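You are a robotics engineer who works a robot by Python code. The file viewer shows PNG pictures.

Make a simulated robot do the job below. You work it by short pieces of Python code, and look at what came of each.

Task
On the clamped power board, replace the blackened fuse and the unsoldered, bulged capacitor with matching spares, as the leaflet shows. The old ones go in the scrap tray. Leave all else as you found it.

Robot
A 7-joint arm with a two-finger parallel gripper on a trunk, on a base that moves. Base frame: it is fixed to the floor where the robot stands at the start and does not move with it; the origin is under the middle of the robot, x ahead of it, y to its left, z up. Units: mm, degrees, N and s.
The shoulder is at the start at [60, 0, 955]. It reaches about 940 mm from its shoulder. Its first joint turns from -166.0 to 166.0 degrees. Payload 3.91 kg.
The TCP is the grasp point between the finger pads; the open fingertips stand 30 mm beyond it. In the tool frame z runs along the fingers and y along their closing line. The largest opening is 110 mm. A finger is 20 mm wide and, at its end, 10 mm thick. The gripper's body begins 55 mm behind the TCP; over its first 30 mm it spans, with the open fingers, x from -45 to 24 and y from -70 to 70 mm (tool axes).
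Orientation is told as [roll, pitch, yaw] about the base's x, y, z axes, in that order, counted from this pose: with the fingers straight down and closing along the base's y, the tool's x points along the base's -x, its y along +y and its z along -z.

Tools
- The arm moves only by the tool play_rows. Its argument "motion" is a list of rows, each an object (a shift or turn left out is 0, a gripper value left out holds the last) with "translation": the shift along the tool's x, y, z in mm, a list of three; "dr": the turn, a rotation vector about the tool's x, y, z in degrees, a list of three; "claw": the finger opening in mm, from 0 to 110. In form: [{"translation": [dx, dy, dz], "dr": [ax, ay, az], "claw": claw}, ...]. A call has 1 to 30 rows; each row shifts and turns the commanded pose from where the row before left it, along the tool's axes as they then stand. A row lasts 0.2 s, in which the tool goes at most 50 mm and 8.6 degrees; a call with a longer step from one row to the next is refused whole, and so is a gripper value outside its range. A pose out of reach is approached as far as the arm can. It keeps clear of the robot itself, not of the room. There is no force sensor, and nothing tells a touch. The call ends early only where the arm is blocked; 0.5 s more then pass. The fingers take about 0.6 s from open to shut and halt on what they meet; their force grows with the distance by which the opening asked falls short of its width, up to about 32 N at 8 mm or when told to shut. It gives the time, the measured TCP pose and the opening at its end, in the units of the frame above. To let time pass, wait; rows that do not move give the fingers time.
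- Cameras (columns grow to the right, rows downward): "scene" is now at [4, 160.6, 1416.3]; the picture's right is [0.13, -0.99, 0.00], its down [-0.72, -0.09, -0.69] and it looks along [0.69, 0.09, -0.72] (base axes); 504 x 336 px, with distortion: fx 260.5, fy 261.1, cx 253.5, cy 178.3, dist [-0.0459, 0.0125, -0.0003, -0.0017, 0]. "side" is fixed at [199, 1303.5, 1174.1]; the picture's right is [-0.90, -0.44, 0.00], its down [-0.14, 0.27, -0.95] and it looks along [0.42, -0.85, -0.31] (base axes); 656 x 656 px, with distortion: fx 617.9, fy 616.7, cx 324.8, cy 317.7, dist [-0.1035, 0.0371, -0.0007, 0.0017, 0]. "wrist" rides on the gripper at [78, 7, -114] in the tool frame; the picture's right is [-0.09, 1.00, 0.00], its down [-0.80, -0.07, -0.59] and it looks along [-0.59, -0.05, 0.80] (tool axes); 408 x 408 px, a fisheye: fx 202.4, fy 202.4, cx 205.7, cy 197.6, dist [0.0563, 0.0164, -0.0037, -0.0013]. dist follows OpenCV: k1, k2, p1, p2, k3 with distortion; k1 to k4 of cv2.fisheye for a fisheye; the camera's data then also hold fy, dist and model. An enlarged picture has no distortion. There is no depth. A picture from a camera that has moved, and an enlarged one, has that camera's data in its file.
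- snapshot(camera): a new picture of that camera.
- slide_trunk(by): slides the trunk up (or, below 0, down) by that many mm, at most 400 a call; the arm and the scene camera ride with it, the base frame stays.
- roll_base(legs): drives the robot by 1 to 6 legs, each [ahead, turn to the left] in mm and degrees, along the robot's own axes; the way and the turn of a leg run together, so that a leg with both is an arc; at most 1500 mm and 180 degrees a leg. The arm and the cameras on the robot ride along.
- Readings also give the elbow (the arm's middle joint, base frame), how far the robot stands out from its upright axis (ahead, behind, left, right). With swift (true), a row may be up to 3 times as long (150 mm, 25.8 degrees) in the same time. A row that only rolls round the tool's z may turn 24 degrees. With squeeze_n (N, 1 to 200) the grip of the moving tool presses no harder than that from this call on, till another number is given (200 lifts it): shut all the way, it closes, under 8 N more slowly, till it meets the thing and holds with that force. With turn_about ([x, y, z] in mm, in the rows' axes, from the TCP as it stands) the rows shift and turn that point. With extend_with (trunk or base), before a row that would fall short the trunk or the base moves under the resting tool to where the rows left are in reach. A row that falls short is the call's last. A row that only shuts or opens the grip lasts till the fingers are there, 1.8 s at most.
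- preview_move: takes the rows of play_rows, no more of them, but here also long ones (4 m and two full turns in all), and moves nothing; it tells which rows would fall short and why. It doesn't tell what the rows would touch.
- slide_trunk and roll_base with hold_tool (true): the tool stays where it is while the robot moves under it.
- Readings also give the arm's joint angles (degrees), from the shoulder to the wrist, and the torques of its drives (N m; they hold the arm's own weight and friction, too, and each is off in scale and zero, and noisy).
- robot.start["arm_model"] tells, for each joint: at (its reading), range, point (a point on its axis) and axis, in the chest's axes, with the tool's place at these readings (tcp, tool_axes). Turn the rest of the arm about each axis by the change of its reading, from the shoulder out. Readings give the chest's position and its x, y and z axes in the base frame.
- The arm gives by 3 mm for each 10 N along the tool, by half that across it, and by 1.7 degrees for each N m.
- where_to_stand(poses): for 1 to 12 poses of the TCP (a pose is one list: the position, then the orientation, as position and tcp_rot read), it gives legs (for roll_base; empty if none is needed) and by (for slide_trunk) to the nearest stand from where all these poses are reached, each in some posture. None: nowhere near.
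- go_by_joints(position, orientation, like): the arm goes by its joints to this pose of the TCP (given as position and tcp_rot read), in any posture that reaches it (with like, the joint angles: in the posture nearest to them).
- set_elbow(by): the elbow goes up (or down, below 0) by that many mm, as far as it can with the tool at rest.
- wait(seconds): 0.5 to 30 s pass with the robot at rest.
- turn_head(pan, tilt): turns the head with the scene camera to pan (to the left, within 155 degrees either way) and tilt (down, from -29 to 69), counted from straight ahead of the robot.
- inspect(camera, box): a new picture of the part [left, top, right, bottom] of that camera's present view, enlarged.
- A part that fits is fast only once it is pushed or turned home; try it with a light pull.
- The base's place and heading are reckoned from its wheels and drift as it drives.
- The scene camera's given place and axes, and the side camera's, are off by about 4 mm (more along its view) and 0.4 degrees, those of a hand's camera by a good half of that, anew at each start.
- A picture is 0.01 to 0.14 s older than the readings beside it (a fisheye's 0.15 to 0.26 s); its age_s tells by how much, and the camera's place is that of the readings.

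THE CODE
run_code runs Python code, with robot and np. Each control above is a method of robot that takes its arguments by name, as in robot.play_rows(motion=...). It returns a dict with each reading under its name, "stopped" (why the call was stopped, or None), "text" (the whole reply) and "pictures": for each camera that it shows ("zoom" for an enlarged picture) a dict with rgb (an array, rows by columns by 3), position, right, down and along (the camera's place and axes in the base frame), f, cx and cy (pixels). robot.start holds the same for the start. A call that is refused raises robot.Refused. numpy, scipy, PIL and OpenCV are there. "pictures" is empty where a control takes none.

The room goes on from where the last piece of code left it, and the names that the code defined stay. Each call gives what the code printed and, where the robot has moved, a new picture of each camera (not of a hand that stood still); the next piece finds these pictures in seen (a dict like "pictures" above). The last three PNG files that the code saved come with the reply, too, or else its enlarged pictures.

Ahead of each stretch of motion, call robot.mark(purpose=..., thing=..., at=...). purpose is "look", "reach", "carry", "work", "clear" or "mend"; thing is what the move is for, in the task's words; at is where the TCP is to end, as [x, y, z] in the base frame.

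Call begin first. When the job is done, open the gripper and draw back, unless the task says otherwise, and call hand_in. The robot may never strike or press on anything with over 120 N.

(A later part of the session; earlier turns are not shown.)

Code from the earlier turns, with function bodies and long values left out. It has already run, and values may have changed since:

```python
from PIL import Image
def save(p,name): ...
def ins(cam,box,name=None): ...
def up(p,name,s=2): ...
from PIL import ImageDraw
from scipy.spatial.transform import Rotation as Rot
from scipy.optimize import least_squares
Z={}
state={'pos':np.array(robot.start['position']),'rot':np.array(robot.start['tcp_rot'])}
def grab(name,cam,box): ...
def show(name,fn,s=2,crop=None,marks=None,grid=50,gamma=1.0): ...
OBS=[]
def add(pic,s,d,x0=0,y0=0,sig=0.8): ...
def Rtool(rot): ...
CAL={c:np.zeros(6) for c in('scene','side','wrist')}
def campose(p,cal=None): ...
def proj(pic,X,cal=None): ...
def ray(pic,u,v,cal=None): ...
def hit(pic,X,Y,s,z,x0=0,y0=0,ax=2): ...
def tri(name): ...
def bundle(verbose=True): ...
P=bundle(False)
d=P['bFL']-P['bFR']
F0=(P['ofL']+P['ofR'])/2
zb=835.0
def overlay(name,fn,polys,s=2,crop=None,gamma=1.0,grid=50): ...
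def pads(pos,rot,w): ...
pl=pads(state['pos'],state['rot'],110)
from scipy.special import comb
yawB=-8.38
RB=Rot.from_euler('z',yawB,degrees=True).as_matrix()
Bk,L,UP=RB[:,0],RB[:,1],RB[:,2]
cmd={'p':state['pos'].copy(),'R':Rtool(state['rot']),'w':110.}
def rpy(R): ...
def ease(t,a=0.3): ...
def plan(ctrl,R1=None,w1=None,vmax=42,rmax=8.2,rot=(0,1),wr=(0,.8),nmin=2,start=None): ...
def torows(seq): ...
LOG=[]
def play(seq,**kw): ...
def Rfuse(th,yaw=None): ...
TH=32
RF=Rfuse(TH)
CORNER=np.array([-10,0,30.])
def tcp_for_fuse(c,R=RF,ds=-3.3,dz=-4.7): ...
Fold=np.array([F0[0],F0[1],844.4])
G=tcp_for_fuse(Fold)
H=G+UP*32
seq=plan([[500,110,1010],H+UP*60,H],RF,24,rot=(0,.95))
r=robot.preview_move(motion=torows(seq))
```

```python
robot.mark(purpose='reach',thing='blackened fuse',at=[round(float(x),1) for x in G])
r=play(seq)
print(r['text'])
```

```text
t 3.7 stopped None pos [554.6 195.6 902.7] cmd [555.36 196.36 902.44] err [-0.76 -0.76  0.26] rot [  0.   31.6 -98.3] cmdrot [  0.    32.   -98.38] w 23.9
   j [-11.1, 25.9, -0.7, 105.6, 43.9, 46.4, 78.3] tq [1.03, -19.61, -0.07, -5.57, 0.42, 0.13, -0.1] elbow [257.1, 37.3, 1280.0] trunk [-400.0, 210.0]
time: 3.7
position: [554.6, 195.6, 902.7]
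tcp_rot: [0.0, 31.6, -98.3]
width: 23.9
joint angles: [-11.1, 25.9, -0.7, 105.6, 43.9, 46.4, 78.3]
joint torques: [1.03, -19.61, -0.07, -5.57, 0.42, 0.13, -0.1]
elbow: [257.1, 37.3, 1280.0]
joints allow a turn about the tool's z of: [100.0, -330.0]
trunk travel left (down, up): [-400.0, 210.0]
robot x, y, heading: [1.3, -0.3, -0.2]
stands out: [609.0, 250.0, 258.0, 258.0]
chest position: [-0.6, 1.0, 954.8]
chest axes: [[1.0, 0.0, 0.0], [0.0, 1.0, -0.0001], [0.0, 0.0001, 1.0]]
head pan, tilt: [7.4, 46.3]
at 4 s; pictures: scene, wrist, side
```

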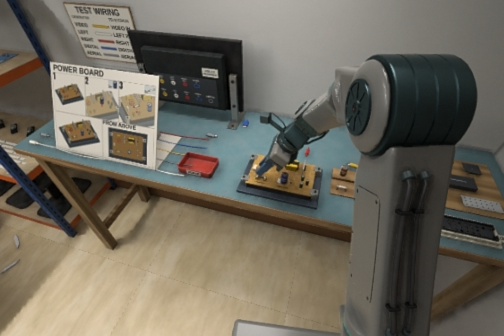

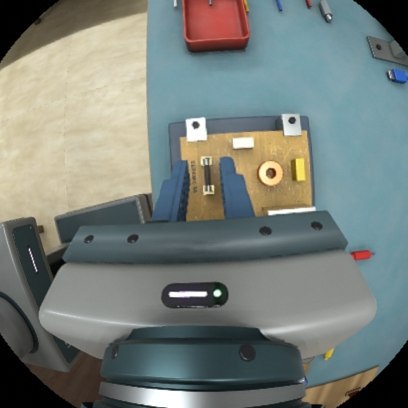

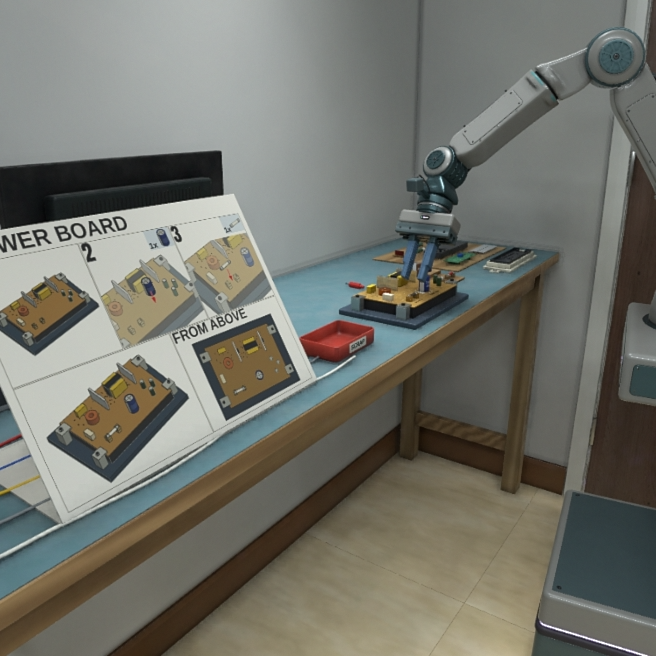

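```python
grab('w1_f','wrist',[172,142,240,210]); grab('sc1','scene',[240,148,324,204]); grab('sd1','side',[360,225,470,335])
grab('w1_a','wrist',[175,105,243,173]); grab('w1_b','wrist',[245,105,313,173]); grab('w1_c','wrist',[245,150,313,218]); grab('w1_t','wrist',[175,0,255,80])
grab('sc1_sp','scene',[315,150,399,206])
pl=pads(state['pos'],state['rot'],state['w'])
overlay('w1_f','a.png',pl,3,gamma=.7); overlay('sc1','b.png',pl,5,crop=(40,40,280,240),gamma=.8); overlay('sd1','c.png',pl,3.5,crop=(220,220,460,480),gamma=.8)
p=Z['w1_f']; R=Rtool(state['rot']); print(R.T@(p['position']-state['pos']), R.T@p['along'],R.T@p['right'])
p=Z['w0_sp']; R=Rtool(p['rot']); print(R.T@(p['position']-p['tcp']), R.T@p['along'],R.T@p['right'])
print({k:v for k,v in Z['sc1'].items() if k!='rgb'})
```

```text
[  77.17    7.45 -113.14] [-0.59 -0.05  0.81] [-0.09  1.   -0.  ]
[  78.1    6.3 -113.7] [-0.59 -0.05  0.8 ] [-0.09  1.    0.  ]
{'position': array([   4. ,  160.7, 1416.3]), 'right': array([ 0.13, -0.99,  0.  ]), 'down': array([-0.72, -0.09, -0.69]), 'along': array([ 0.69,  0.09, -0.72]), 'f': 1541.2, 'cx': 82.3, 'cy': 179.3, 'age_s': 0.082, 'cam': 'scene', 'tcp': array([554.6, 195.6, 902.7]), 'rot': array([  0. ,  31.6, -98.3])}
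at 4 s; pictures: a.png, b.png, c.png
```

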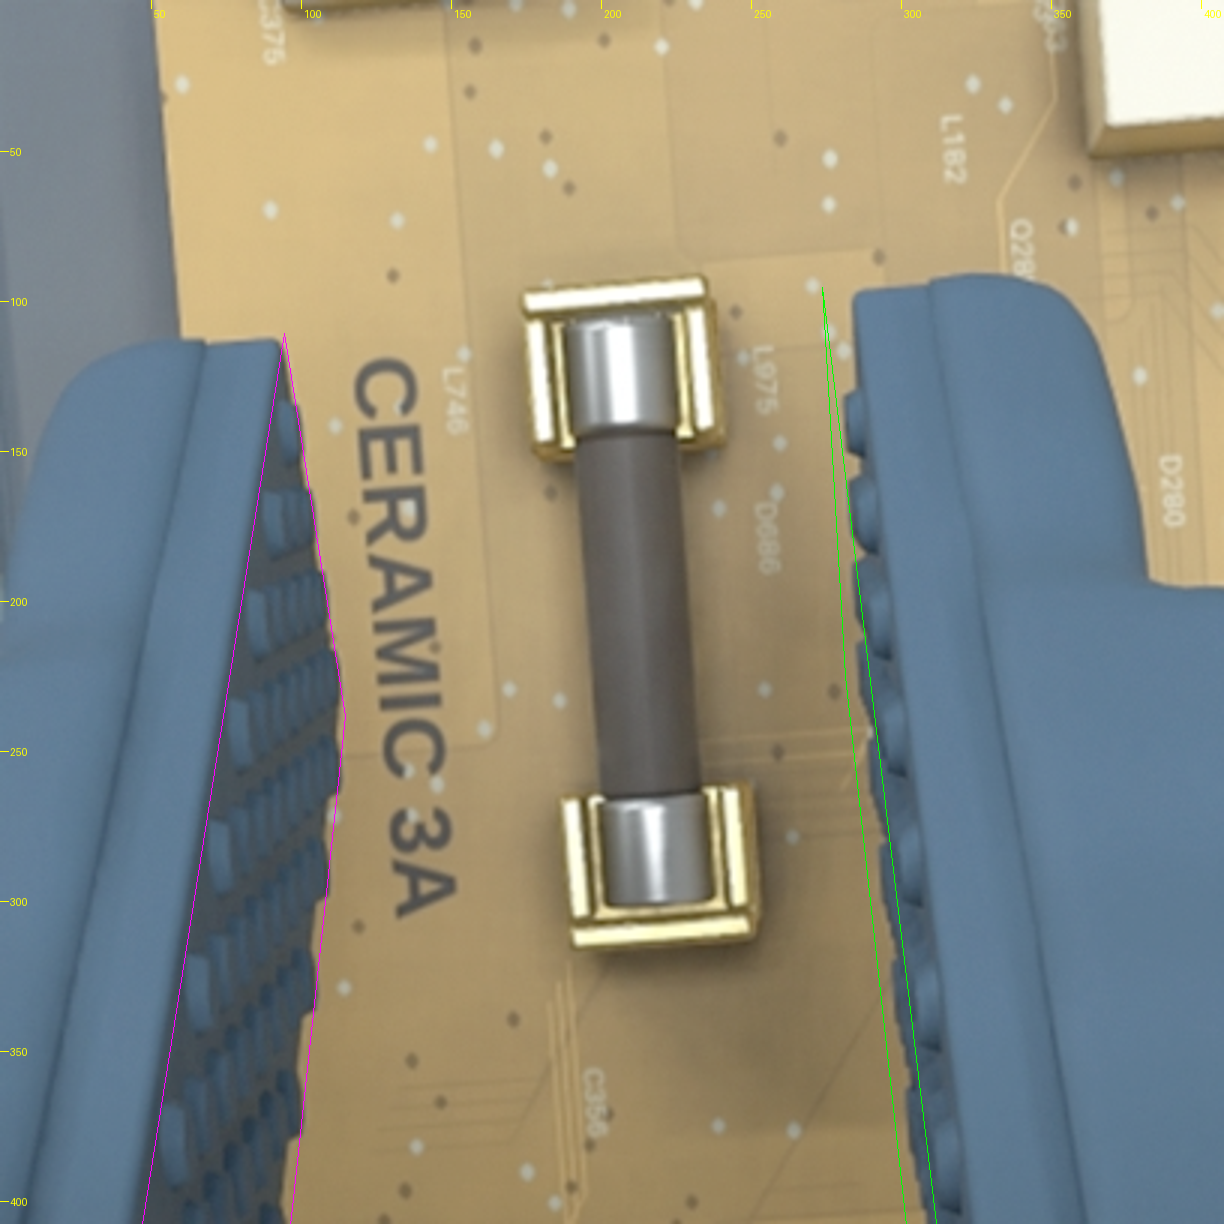

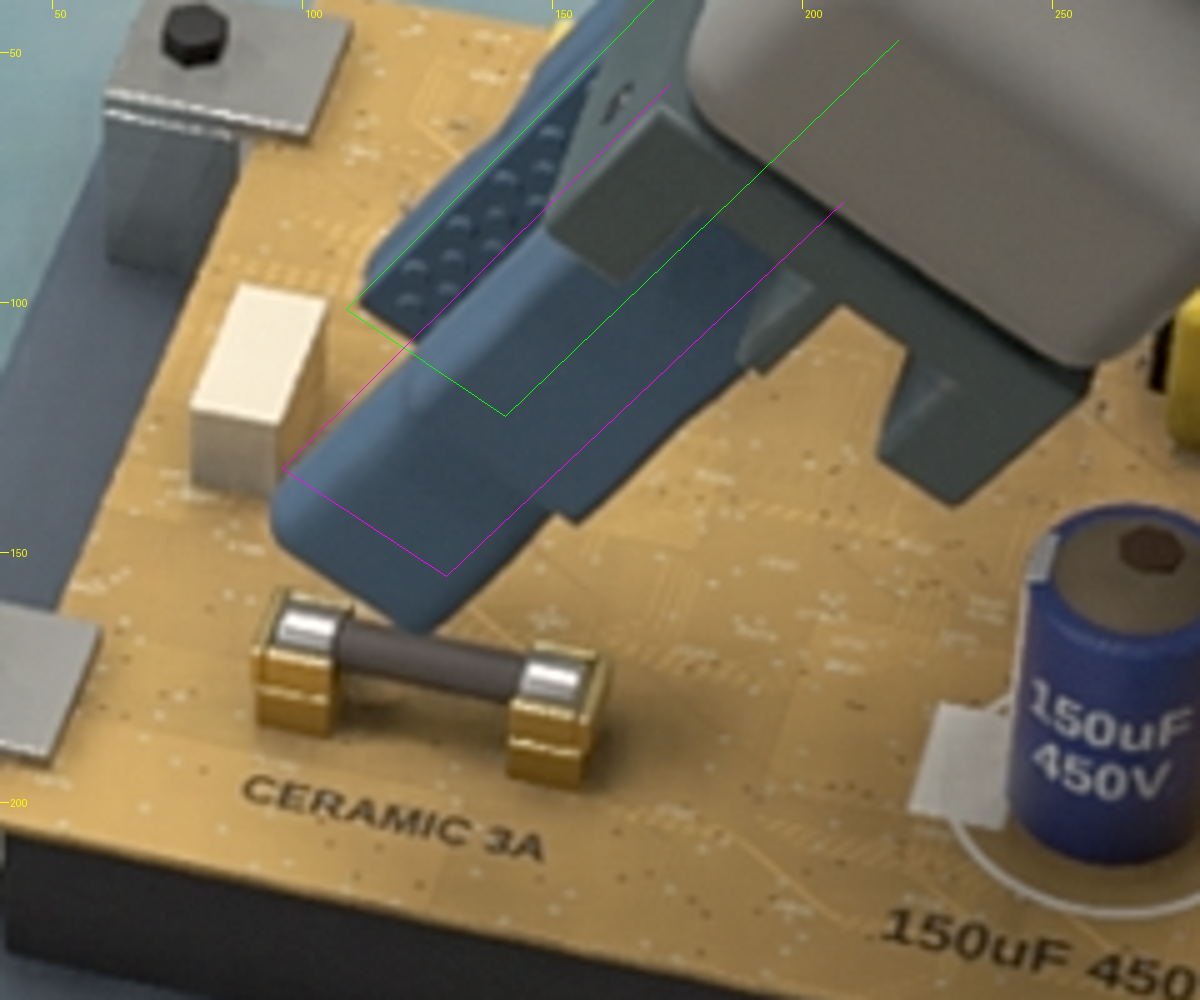

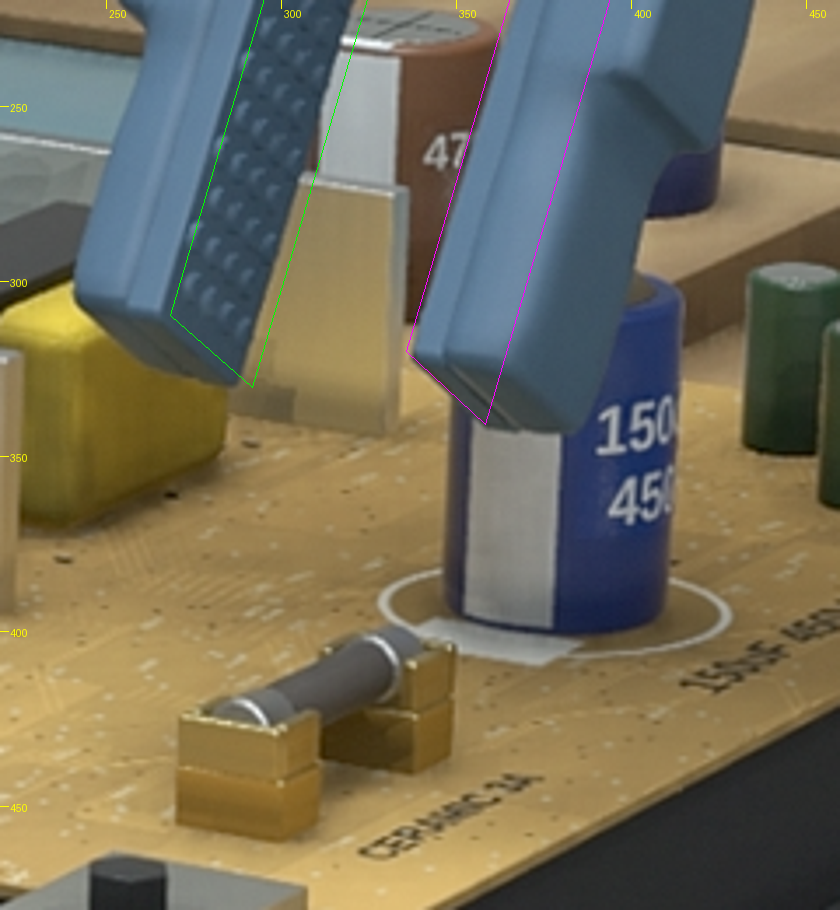

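```python
show('w1_a','a.png',2.5); show('w1_b','b.png',2.5); show('sc1_sp','c.png',2.5)
```

```text
at 4 s; pictures: a.png, b.png, c.png
```

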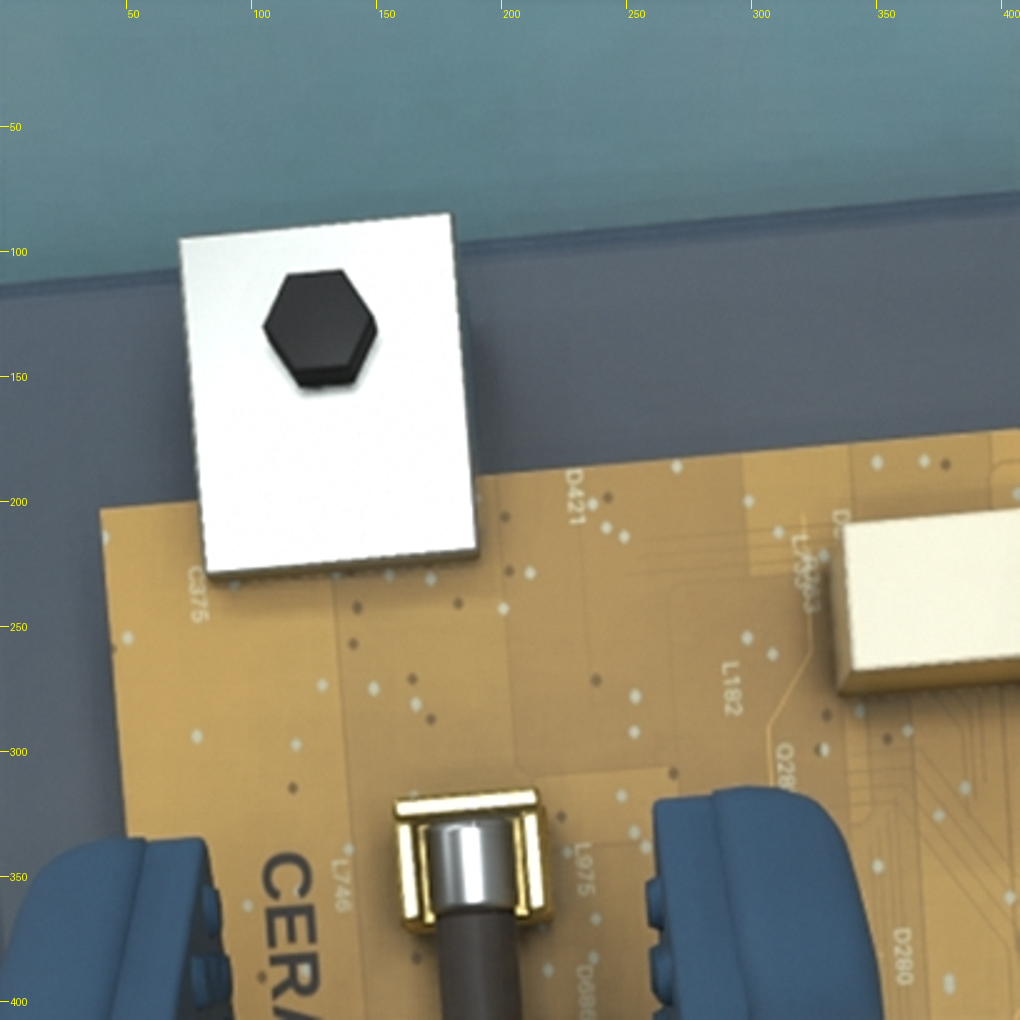

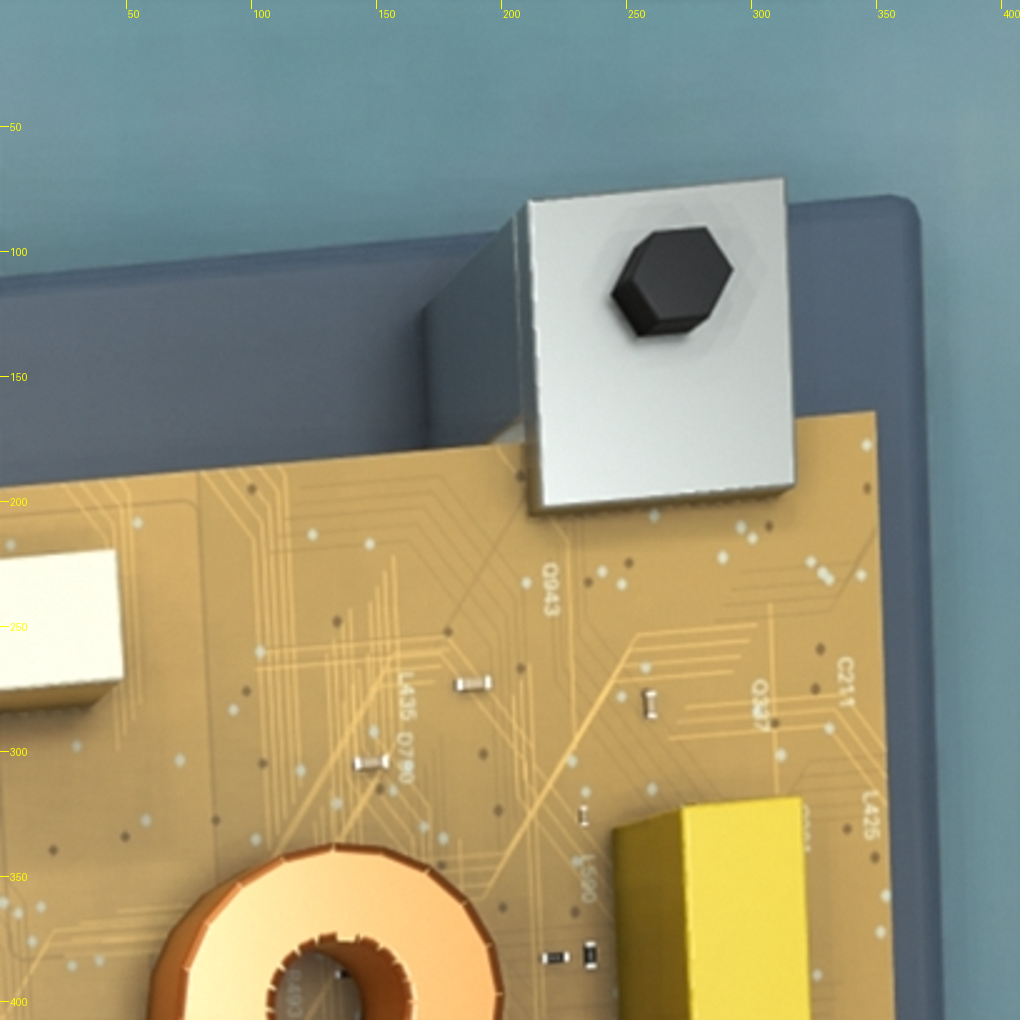

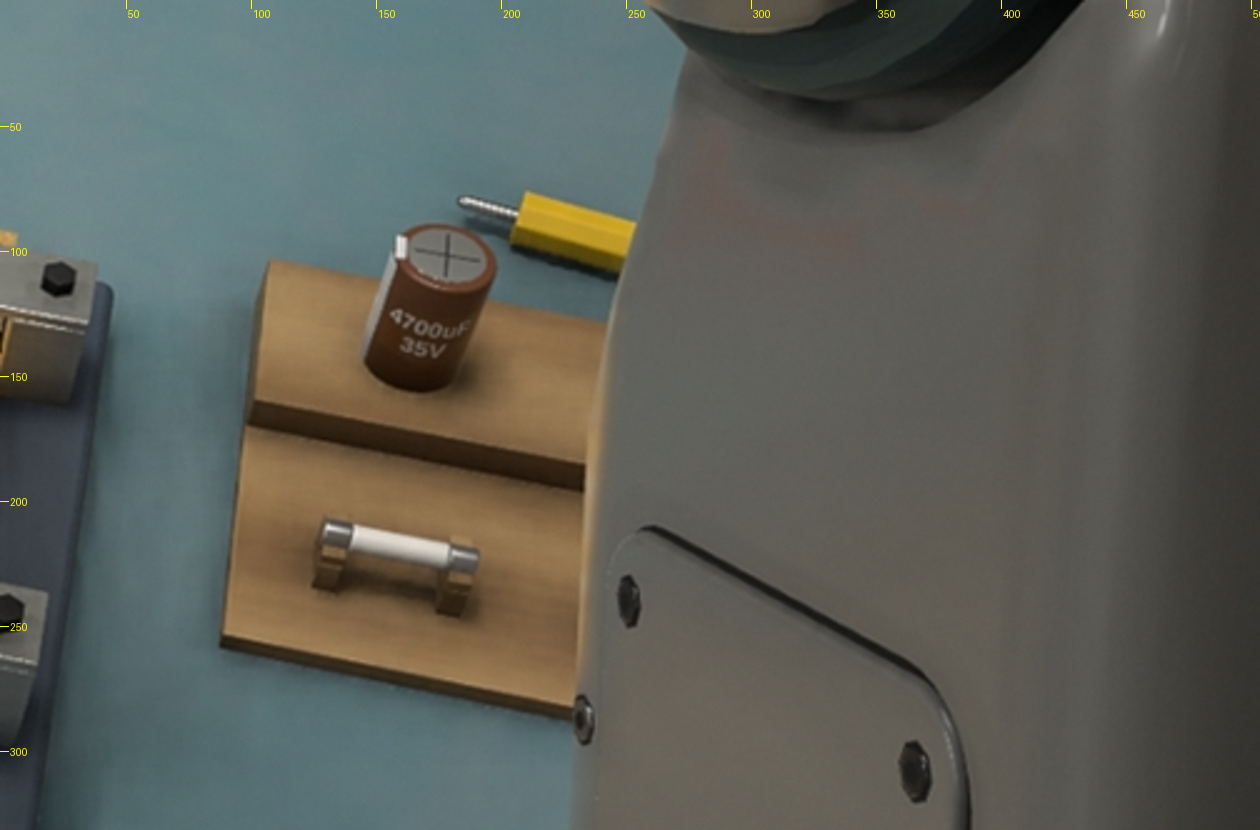

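```python
add('w1_a',2.5,dict(bFL=(318,318),kFL_fl=(179,239),kFL_bl=(451,213),kFL_br=(478,547),kFL_fr=(207,573),cFL=(100,509),wFL=(844,523),wFR=(853,669)))
add('w1_b',2.5,dict(bBL=(682,273),cBL=(876,411),wBL=(115,549),wBR=(122,678),yFL=(682,806),yBL=(803,797)))
add('w1_f',3,dict(clL_fl_t=(522,294),clL_fr_t=(533,446),clR_fl_t=(561,798),clR_fr_t=(573,949)),sig=1.2)
add('sc1_sp',2.5,dict(brown=(447,255),bBR=(60,275))); add('sd_board',2,dict(brown=(790,333)))
OBS[:]=[o for o in OBS if o[1] not in('ofL','ofR')]
# nominal mount from the first picture
def camR(p):
    R=np.stack([p['right'],p['down'],p['along']],1); U,_,Vt=np.linalg.svd(R); return U@Vt
MR=Rtool(Z['w0_sp']['rot']).T@camR(Z['w0_sp']); Mp=np.array([77.7,6.9,-113.6])
TOOLC=np.zeros(7); TOOLC[6]=.65
def toolpose(wpic,tc=None):
    tc=TOOLC if tc is None else tc
    p=Z[wpic] if isinstance(wpic,str) else wpic
    R=camR(p)@MR.T; t=p['position']-R@Mp
    return t+R@tc[:3], R@Rot.from_rotvec(np.radians(tc[3:6])).as_matrix()
FOBS=[]
def addf(pic,wpic,w,s,d,x0=0,y0=0,sig=1.0):
    for (sx,sy),(X,Y) in d.items(): FOBS.append((pic,wpic,w,sx,sy,X/s-.5+x0,Y/s-.5+y0,sig))
addf('w0_b1','w0_b1',110,2.5,{(1,1):(551,102),(-1,1):(512,400)},sig=1.5)
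addf('w0_f2','w0_b1',110,2.5,{(1,-1):(856,219),(-1,-1):(940,474)},sig=1.5)
addf('w1_f','w1_f',24,3,{(1,-1):(281,339),(1,1):(853,292)})
addf('sc1','w1_f',24,5,{(1,1):(358,301)},40,40,.6)
addf('sd1','w1_f',24,3.5,{(1,1):(165,315),(-1,1):(241,387),(1,-1):(411,355)},220,220,.8)
addf('sd_grip','w0_b1',110,4,{(1,-1):(637,895)},200,300,.8)
addf('sc_sp','w0_b1',110,2.5,{(1,-1):(1035,648),(-1,-1):(1007,552)})
from scipy.sparse import lil_matrix
def bundle(verbose=False):
    names=sorted({o[1] for o in OBS if sum(1 for q in OBS if q[1]==o[1])>=2})
    obs=[o for o in OBS if o[1] in names]; idx=np.array([names.index(o[1]) for o in obs])
    pics=sorted({o[0] for o in obs}); pi=np.array([pics.index(o[0]) for o in obs])
    uv=np.array([o[2:4] for o in obs]); so=np.array([o[4] for o in obs])
    K=np.array([[Z[k]['f'],Z[k]['cx'],Z[k]['cy']] for k in pics])[pi]
    x0=np.concatenate([CAL['scene'],CAL['side'],CAL['wrist'],TOOLC]+[tri(n) for n in names])
    sg=np.array([3,3,5,.3,.3,.3]*2+[1.6,1.6,2.5,.17,.17,.17]+[.5,.5,.5,.08,.08,.08,1])
    mu=np.zeros(25); mu[24]=.65
    def f(x):
        cal=dict(scene=x[:6],side=x[6:12],wrist=x[12:18]); P=x[25:].reshape(-1,3)
        cp=[campose(Z[k],cal) for k in pics]; C=np.array([c[0] for c in cp])[pi]; R=np.array([c[1] for c in cp])[pi]
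        q=np.einsum('ni,nij->nj',P[idx]-C,R)
        r=[(x[:25]-mu)/sg,((K[:,:1]*q[:,:2]/q[:,2:]+K[:,1:]-uv)/so[:,None]).ravel()]
        for o in FOBS:
            t,Rt=toolpose(o[1],x[18:25]); X=t+Rt@np.array([10*o[3],o[4]*(o[2]/2+x[24]),30])
            r.append((proj(o[0],X,cal)-o[5:7])/o[7])
        return np.concatenate(r)
    s=least_squares(f,x0,loss='soft_l1',f_scale=2)
    x=s.x; CAL.update(scene=x[:6],side=x[6:12],wrist=x[12:18]); TOOLC[:]=x[18:25]
    P=dict(zip(names,x[25:].reshape(-1,3)))
    r=f(x)[25:].reshape(-1,2)
    print('rms',np.sqrt((r**2).mean()),CAL,'tool',TOOLC)
    for o,e in zip(obs+FOBS,r):
        if np.abs(e).max()>1.8: print('  res',o[:5],e)
    if verbose:
        for n in names: print(n,P[n])
    return P
P=bundle(True)
for k in('w0_b1','w1_f'):
    t,R=toolpose(k); print(t,rpy(R),Z[k]['tcp'],Z[k]['rot'])
```

```text
rms 0.5068670739285555 {'scene': array([ 0.5 , -0.71, -0.77,  0.07,  0.19, -0.3 ]), 'side': array([ 0.5 ,  2.85, -1.28, -0.3 , -0.15,  0.03]), 'wrist': array([ 0.91,  0.57, -1.12,  0.14, -0.07,  0.11])} tool [-0.16 -0.3   0.02 -0.01  0.01  0.01  0.79]
  res ('w0_b2', 'wFR', 213.5, 279.9, 0.8) [-2.94  0.65]
  res ('w0_b1', 'w0_b1', 110, -1, 1) [-0.15  1.86]
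  res ('sd1', 'w1_f', 24, 1, 1) [-2.46 -0.2 ]
bBL [656.75 244.91 841.53]
bBR [2227.52 -316.79 -646.92]
bFL [557.61 259.71 841.51]
bFR [525.45  41.52 841.39]
brown [637.66 -55.82 845.76]
cBL [672.61 232.35 834.82]
cFL [538.71 252.26 834.63]
cFR [509.71  54.16 834.35]
clL_fl_b [554.99 224.87 835.34]
clL_fl_t [555.55 225.25 845.84]
clL_fr_b [554.04 217.14 835.29]
clL_fr_t [554.37 217.1  846.01]
clR_fl_b [551.14 198.12 835.34]
clR_fl_t [551.63 198.02 846.08]
clR_fr_b [550.08 190.48 835.06]
clR_fr_t [550.36 189.81 845.87]
g1 [572.62  79.65 852.12]
g2 [555.67  65.78 852.8 ]
g3 [542.15  83.87 852.71]
h1b [652.75 154.6  860.68]
h1f [604.87 161.48 861.24]
h2b [640.72  73.38 860.57]
h2f [592.9   80.12 861.07]
kFL_bl [568.36 265.8  837.76]
kFL_br [565.07 242.55 838.17]
kFL_fl [549.09 268.51 838.12]
kFL_fr [545.67 245.34 837.92]
kFR_bl [537.35  56.07 837.62]
kFR_br [534.13  32.56 837.87]
kFR_fl [518.19  58.77 837.91]
kFR_fr [514.87  35.35 837.74]
lBL [577.86 454.72 807.39]
lBR [570.6  404.79 807.25]
lTL [578.17 454.2  823.15]
lTR [570.93 404.41 822.97]
leafB [580.69 565.18 803.29]
leafT [ 728.59  543.74 1065.07]
nfL [578.91 -33.92 816.55]
nfR [574.41 -59.66 817.63]
oldtop [558.64 135.04 870.32]
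plFR [ 540.61 -135.3   803.14]
rfL [570.3  -93.48 816.49]
rfR [ 566.43 -119.45  816.56]
stFR [ 602.95 -144.36  812.54]
tor [619.03 196.   847.36]
wBL [609.19 233.6  846.88]
wBR [607.78 223.97 846.94]
wFL [589.65 236.45 847.3 ]
wFR [588.14 226.88 847.55]
yBL [655.01 203.49 848.86]
yBR [651.77 182.08 848.94]
yFL [646.15 204.84 849.06]
yFR [643.46 183.16 848.97]
[ 411.26  -27.1  1006.08] [ 0.01  0.01 -0.01] [ 411.5  -26.2 1006. ] [0. 0. 0.]
[555.11 195.34 901.91] [  0.15  31.67 -98.31] [554.6 195.6 902.7] [  0.   31.6 -98.3]
at 4 s; pictures: none, as the robot has not moved
```

```python
OBS[:]=[o for o in OBS if o[1]!='bBR']
a=hit('w1_f',622,372,3,843.9); b=hit('w1_f',659,850,3,843.9); Fold=(a+b)/2; d=a-b
print(a,b,Fold,np.degrees(np.arctan2(-d[0],d[1])))
cs=[hit('w1_f',*q,3,845.9) for q in [(522,294),(705,276),(573,949),(752,935)]]; CL=np.mean(cs,0); print('clip centre',CL)
for q in [(535,446),(556,444),(697,436),(718,434),(561,798),(582,797),(721,787),(743,785),(524,314),(705,296),(572,930),(750,915)]: print(q,(hit('w1_f',*q,3,845.9)-CL)@RB)
def now(name='tmp'):
    p=robot.inspect(camera='wrist',box=[172,142,240,210])['pictures']['zoom']; p=dict(p); p['cam']='wrist'; Z[name]=p
    return toolpose(p)
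t,R=now(); 
G=tcp_for_fuse(Fold); print('G',G,'now',t,'delta',G-t,(G-t)@RB)
print(np.degrees(Rot.from_matrix(R.T@RF).as_rotvec()))
```

```text
[559.89 220.12 843.9 ] [556.1  193.99 843.9 ] [558.   207.06 843.9 ] -8.255889308716293
clip centre [557.87 206.82 845.9 ]
(535, 446) [-4.92  9.65  0.  ]
(556, 444) [-3.77  9.67  0.  ]
(697, 436) [3.95 9.48 0.  ]
(718, 434) [5.1 9.5 0. ]
(561, 798) [-4.99 -9.62  0.  ]
(582, 797) [-3.83 -9.65  0.  ]
(721, 787) [ 3.84 -9.68  0.  ]
(743, 785) [ 5.06 -9.66  0.  ]
(524, 314) [-4.97 16.81  0.  ]
(705, 296) [ 4.94 16.97  0.  ]
(572, 930) [ -4.95 -16.93   0.  ]
(750, 915) [  4.92 -16.83   0.  ]
G [556.43 196.45 869.94] now [555.11 195.34 901.91] delta [  1.32   1.12 -31.97] [  1.14   1.3  -31.97]
[0.11 0.33 0.06]
at 4 s; pictures: 039_zoom.png
```

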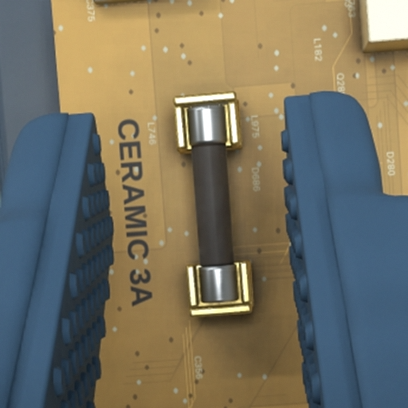

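```python
G=tcp_for_fuse(np.array([CL[0]+.05,CL[1],843.9]),R); dl=G-t
tgt=cmd['p']+dl
robot.mark(purpose='reach',thing='blackened fuse',at=[round(float(x),1) for x in G])
r=play(plan([tgt+UP*15,tgt],None,17,vmax=12))
t,R=now('w2'); print('tool',t,rpy(R),'want',G,(t-G)@RB)
grab('sc2','scene',[240,148,324,204]); grab('sd2','side',[360,225,470,335])
def padsT(t,R,w):
    return [[t+R@np.array(q) for q in [(10,sy*(w/2+.7),-10),(10,sy*(w/2+.7),30),(-10,sy*(w/2+.7),30),(-10,sy*(w/2+.7),-10)]] for sy in(1,-1)]
pl=padsT(t,R,state['w'])
overlay('w2','a.png',pl,2.5,gamma=.7); overlay('sc2','b.png',pl,6,crop=(60,110,220,230),gamma=.8); overlay('sd2','c.png',pl,5,crop=(220,330,420,480),gamma=.8)
```

```text
t 5.2 stopped None pos [556.8 197.5 869.6] cmd [556.57 197.43 870.52] err [ 0.23  0.07 -0.92] rot [ -0.1  32.  -98.4] cmdrot [  0.    32.   -98.38] w 17.2
   j [-10.1, 29.1, 0.6, 106.8, 46.6, 43.1, 74.4] tq [0.69, -19.58, 0.0, -5.53, 0.55, 0.15, -0.11] elbow [273.4, 41.3, 1269.6] trunk [-400.0, 210.0]
tool [555.41 196.15 870.71] [ -0.15  31.93 -98.49] want [556.32 196.41 869.98] [-0.86 -0.38  0.73]
at 5 s; pictures: scene, wrist, side, a.png, b.png, c.png
```

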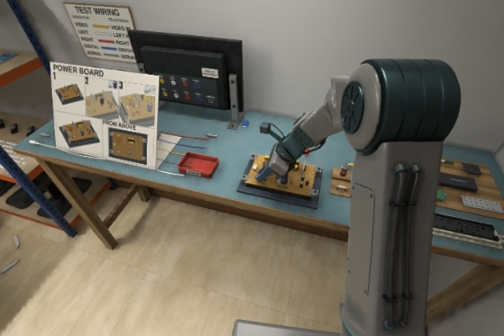

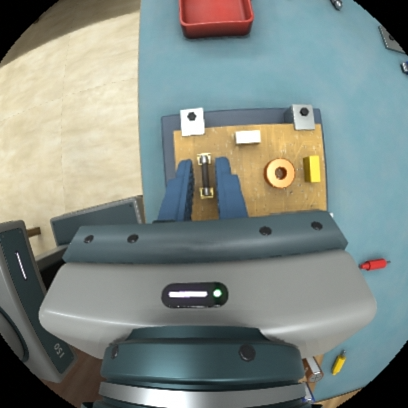

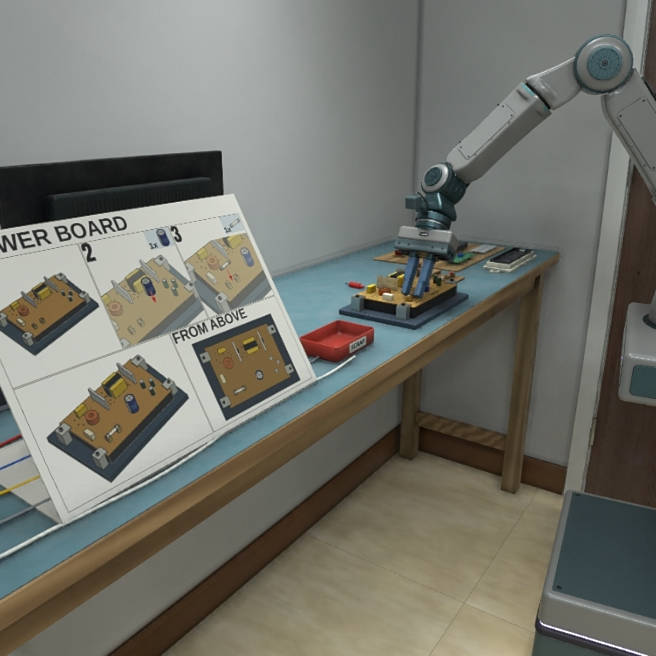

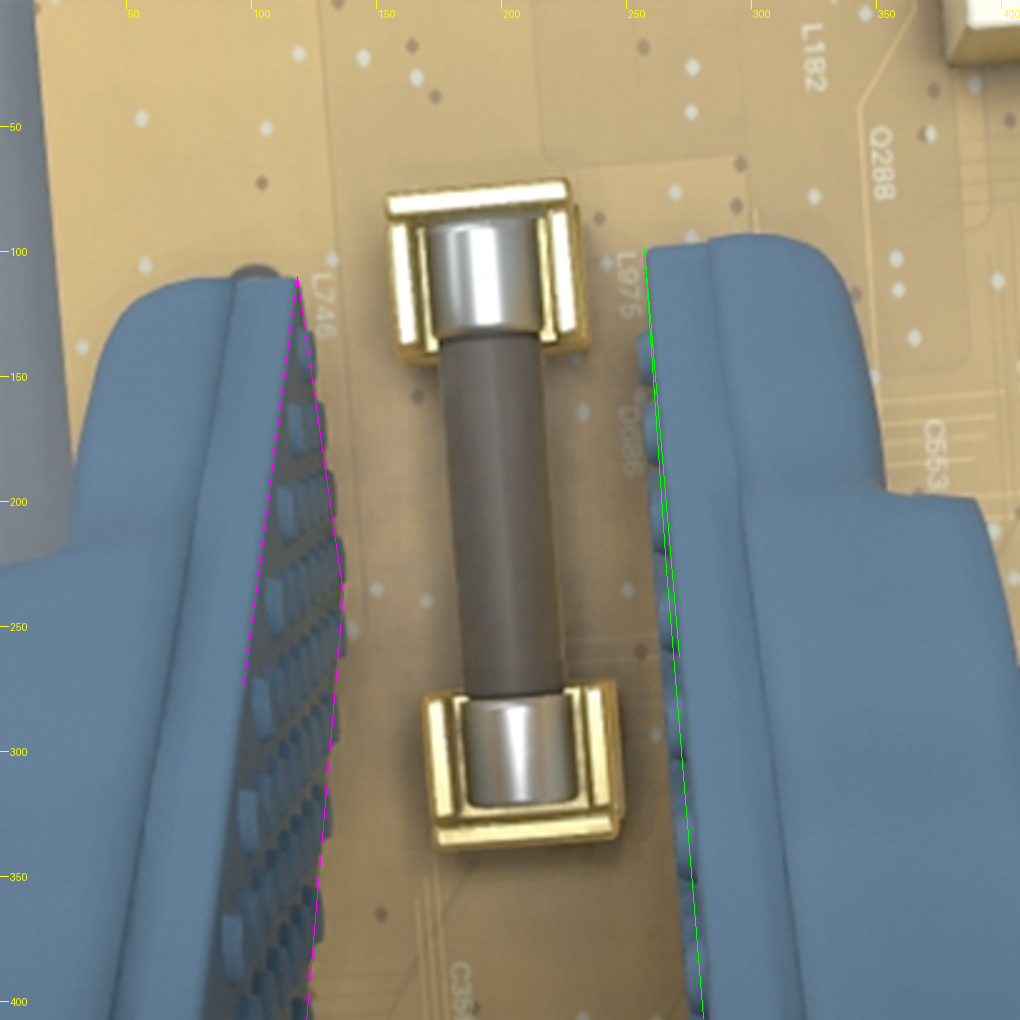

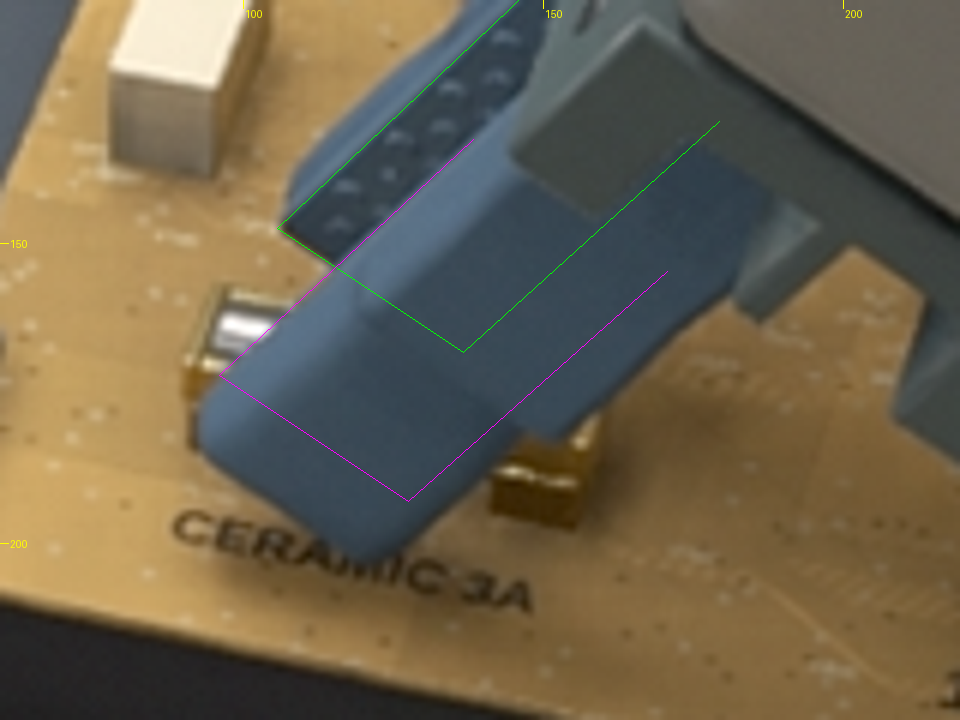

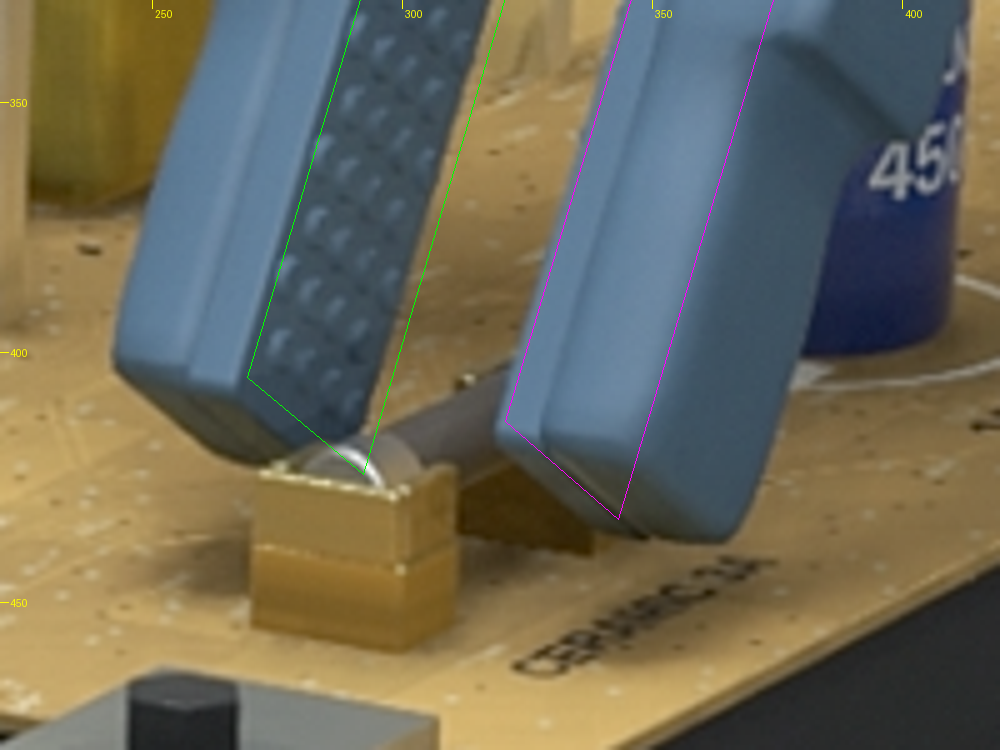

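```python
cs=[hit('w2',*q,2.5,845.9) for q in [(386,194),(569,179),(433,848),(618,835)]]; CL2=np.mean(cs,0); print('clip centre',CL2,(CL2-CL)@RB,np.linalg.norm(cs[0]-cs[2]), np.linalg.norm(cs[0]-cs[1]))
cs1=[hit('w1_f',*q,3,845.9) for q in [(522,294),(705,276),(573,949),(752,935)]];print(np.linalg.norm(cs1[0]-cs1[2]))
def fingerinfo(t,R,c,ztop):
    k=(t+R@CORNER-c)@RB; d=ztop-(c[2]+k[2]); th=np.arctan2(R[2,0],-R[2,2])
    print('corner rel (back,left,up)',k,'depth',round(d,2),'span at wall top',round(k[1]-d*np.tan(th),2),round(k[1]+d/np.tan(th),2))
fingerinfo(t,R,np.array([CL2[0],CL2[1],843.9]),845.9)
```

```text
clip centre [557.35 206.9  845.9 ] [-0.53 -0.    0.  ] 36.129816422457225 10.081654817415464
35.87339002220507
corner rel (back,left,up) [-0.42 -3.53 -3.94] depth 5.94 span at wall top -7.23 6.0
at 5 s; pictures: none, as the robot has not moved
```

```python
def grip(w,**kw):
    return play([dict(p=cmd['p'].copy(),R=cmd['R'].copy(),w=w)],**kw)
r=grip(0,squeeze_n=25)
t,R=now('w3'); show('w3','a.png',2,gamma=.8)
if 2<r['width']<7.5:
    robot.mark(purpose='work',thing='blackened fuse',at=[round(float(x),1) for x in cmd['p']+UP*25])
    r=play(plan([cmd['p']+UP*25],vmax=6))
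    t,R=now('w4'); show('w4','b.png',2,gamma=.8)
    grab('sd4','side',[360,225,470,335]); show('sd4','c.png',4,crop=(220,280,420,480),gamma=.8)
```

```text
t 6.0 stopped None pos [555.5 197.7 871.4] cmd [556.57 197.43 870.52] err [-1.07  0.27  0.88] rot [ -0.1  32.  -98.4] cmdrot [  0.    32.   -98.38] w 4.5
   j [-10.1, 29.0, 0.6, 106.8, 46.5, 43.2, 74.5] tq [0.81, -19.1, -0.13, -5.39, 0.37, 0.15, -0.04] elbow [273.4, 41.3, 1269.6] trunk [-400.0, 210.0]
t 7.6 stopped None pos [554.6 196.1 895.6] cmd [556.57 197.43 895.52] err [-1.97 -1.33  0.08] rot [ -0.2  31.9 -98.4] cmdrot [  0.    32.   -98.38] w 4.5
   j [-10.8, 26.7, -0.3, 105.8, 44.6, 45.8, 77.5] tq [1.29, -19.62, -0.42, -5.65, 0.35, 0.22, -0.01] elbow [255.6, 37.7, 1279.4] trunk [-400.0, 210.0]
at 8 s; pictures: scene, wrist, side, a.png, b.png, c.png
```

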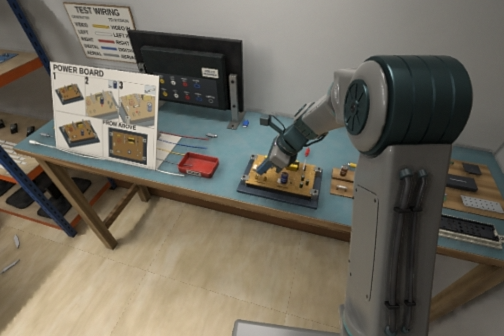

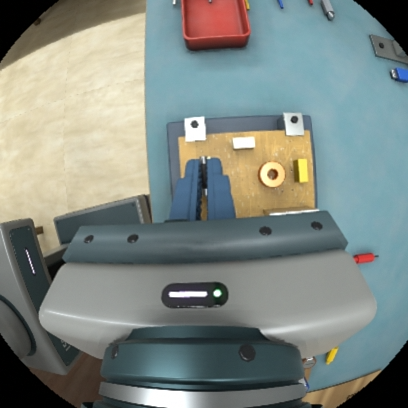

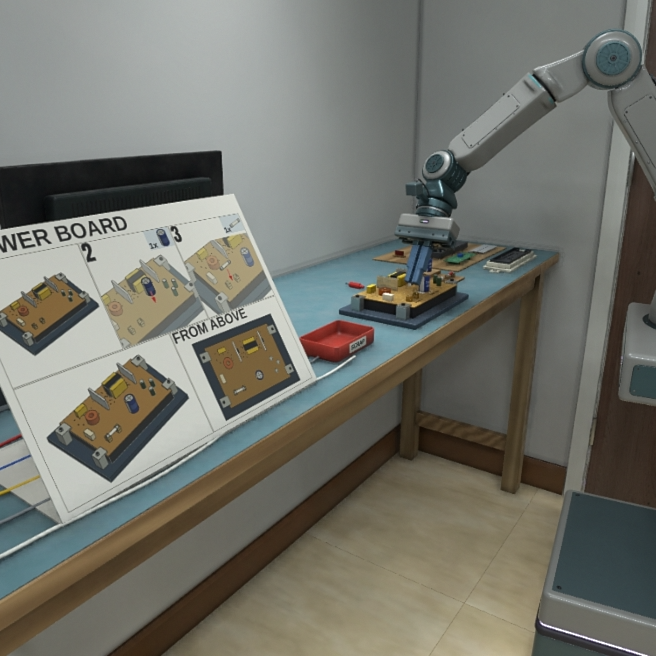

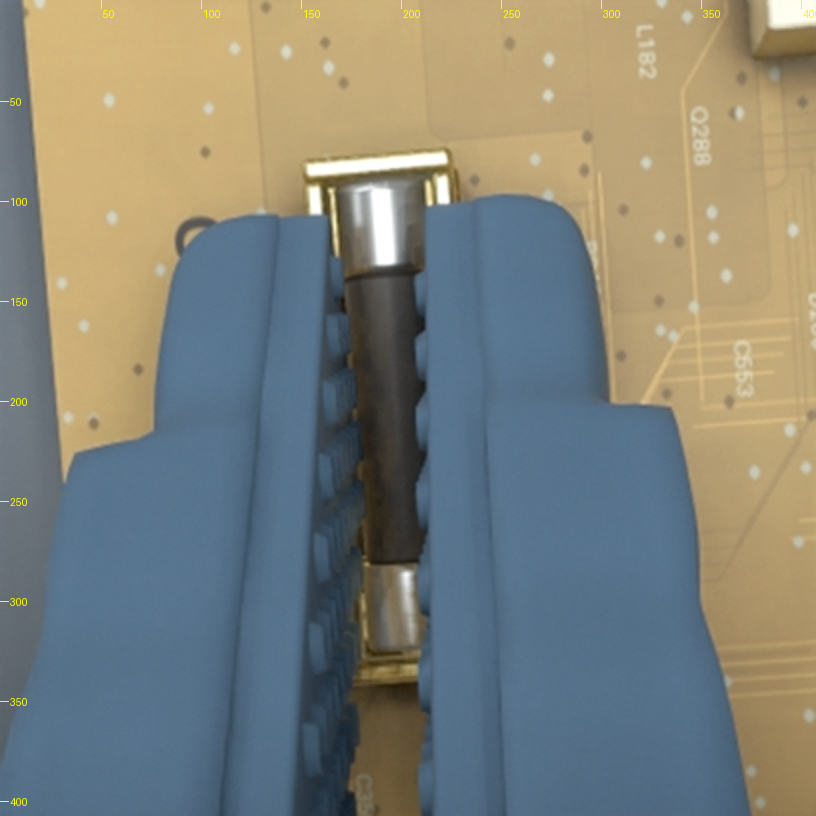

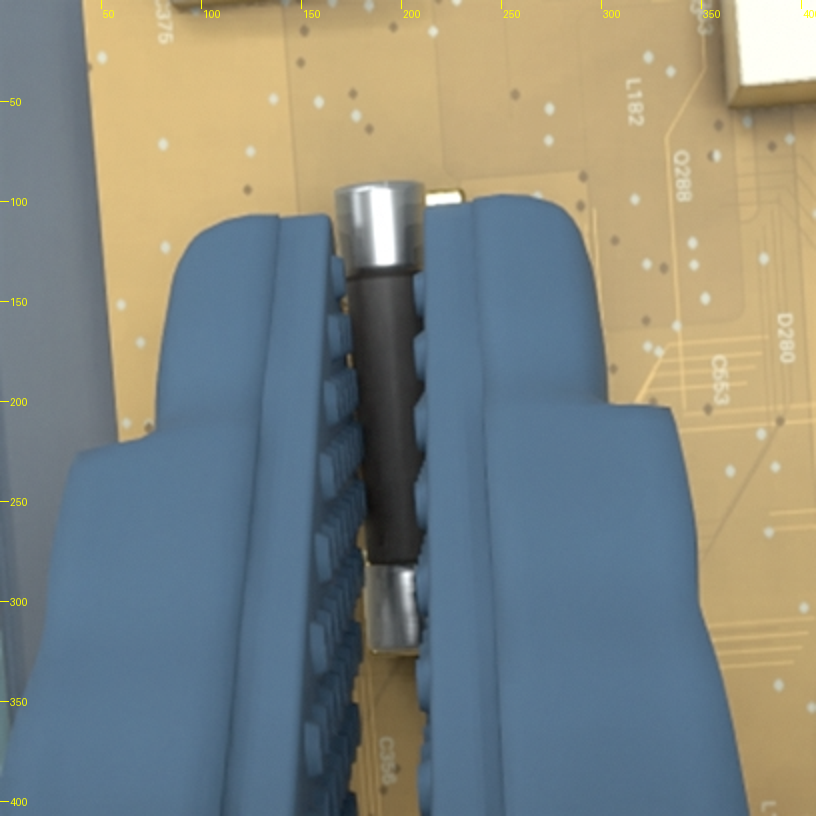

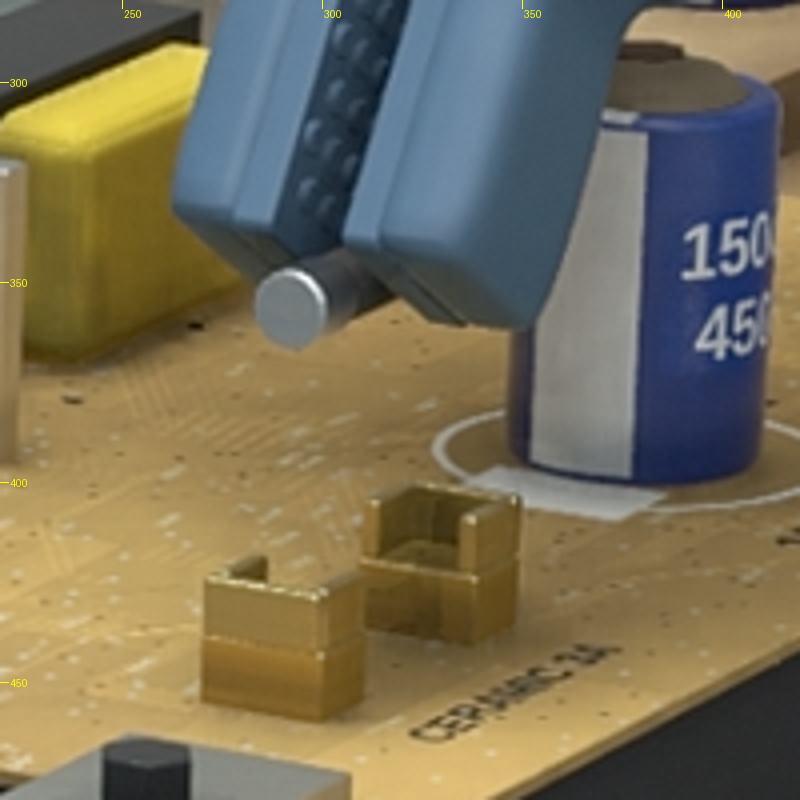

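```python
TR=np.array([615.3,423,802.5])
c=TR+Bk*8-L*25; c[2]=809.2
T=tcp_for_fuse(c)+np.array([.5,.9,0])
robot.mark(purpose='carry',thing='blackened fuse',at=[round(float(x),1) for x in T])
p0=cmd['p']
seq=plan([p0+UP*18+L*30,T+UP*100-L*10,T+UP*60,T],vmax=38,nmin=10)
for s in seq: print((s['p']+RF@CORNER).round(0),end=' ')
r=play(seq)
t,R=now('w5'); show('w5','a.png',1.5)
grab('sc5','scene',[160,128,244,184]); show('sc5','b.png',2)
grab('sd5','side',[285,280,395,390]); show('sd5','c.png',1.5)
print(t+R@CORNER)
```

```text
[559. 212. 868.] [565. 233. 875.] [574. 262. 880.] [585. 292. 883.] [595. 322. 883.] [605. 352. 877.] [614. 379. 862.] [619. 392. 835.] [620. 395. 813.] [620. 395. 804.] t 9.9 stopped None pos [619.1 387.5 835.5] cmd [618.51 387.4  835.24] err [0.59 0.1  0.26] rot [  0.   31.9 -98.4] cmdrot [  0.    32.   -98.38] w 4.5
   j [-27.0, 47.2, 0.4, 78.8, 40.1, 41.5, 97.8] tq [1.32, -26.43, 0.1, -5.7, 0.51, -0.15, -0.11] elbow [329.5, 137.6, 1185.5] trunk [-400.0, 210.0]
[618.88 392.9  805.45]
at 10 s; pictures: scene, wrist, side, a.png, b.png, c.png
```

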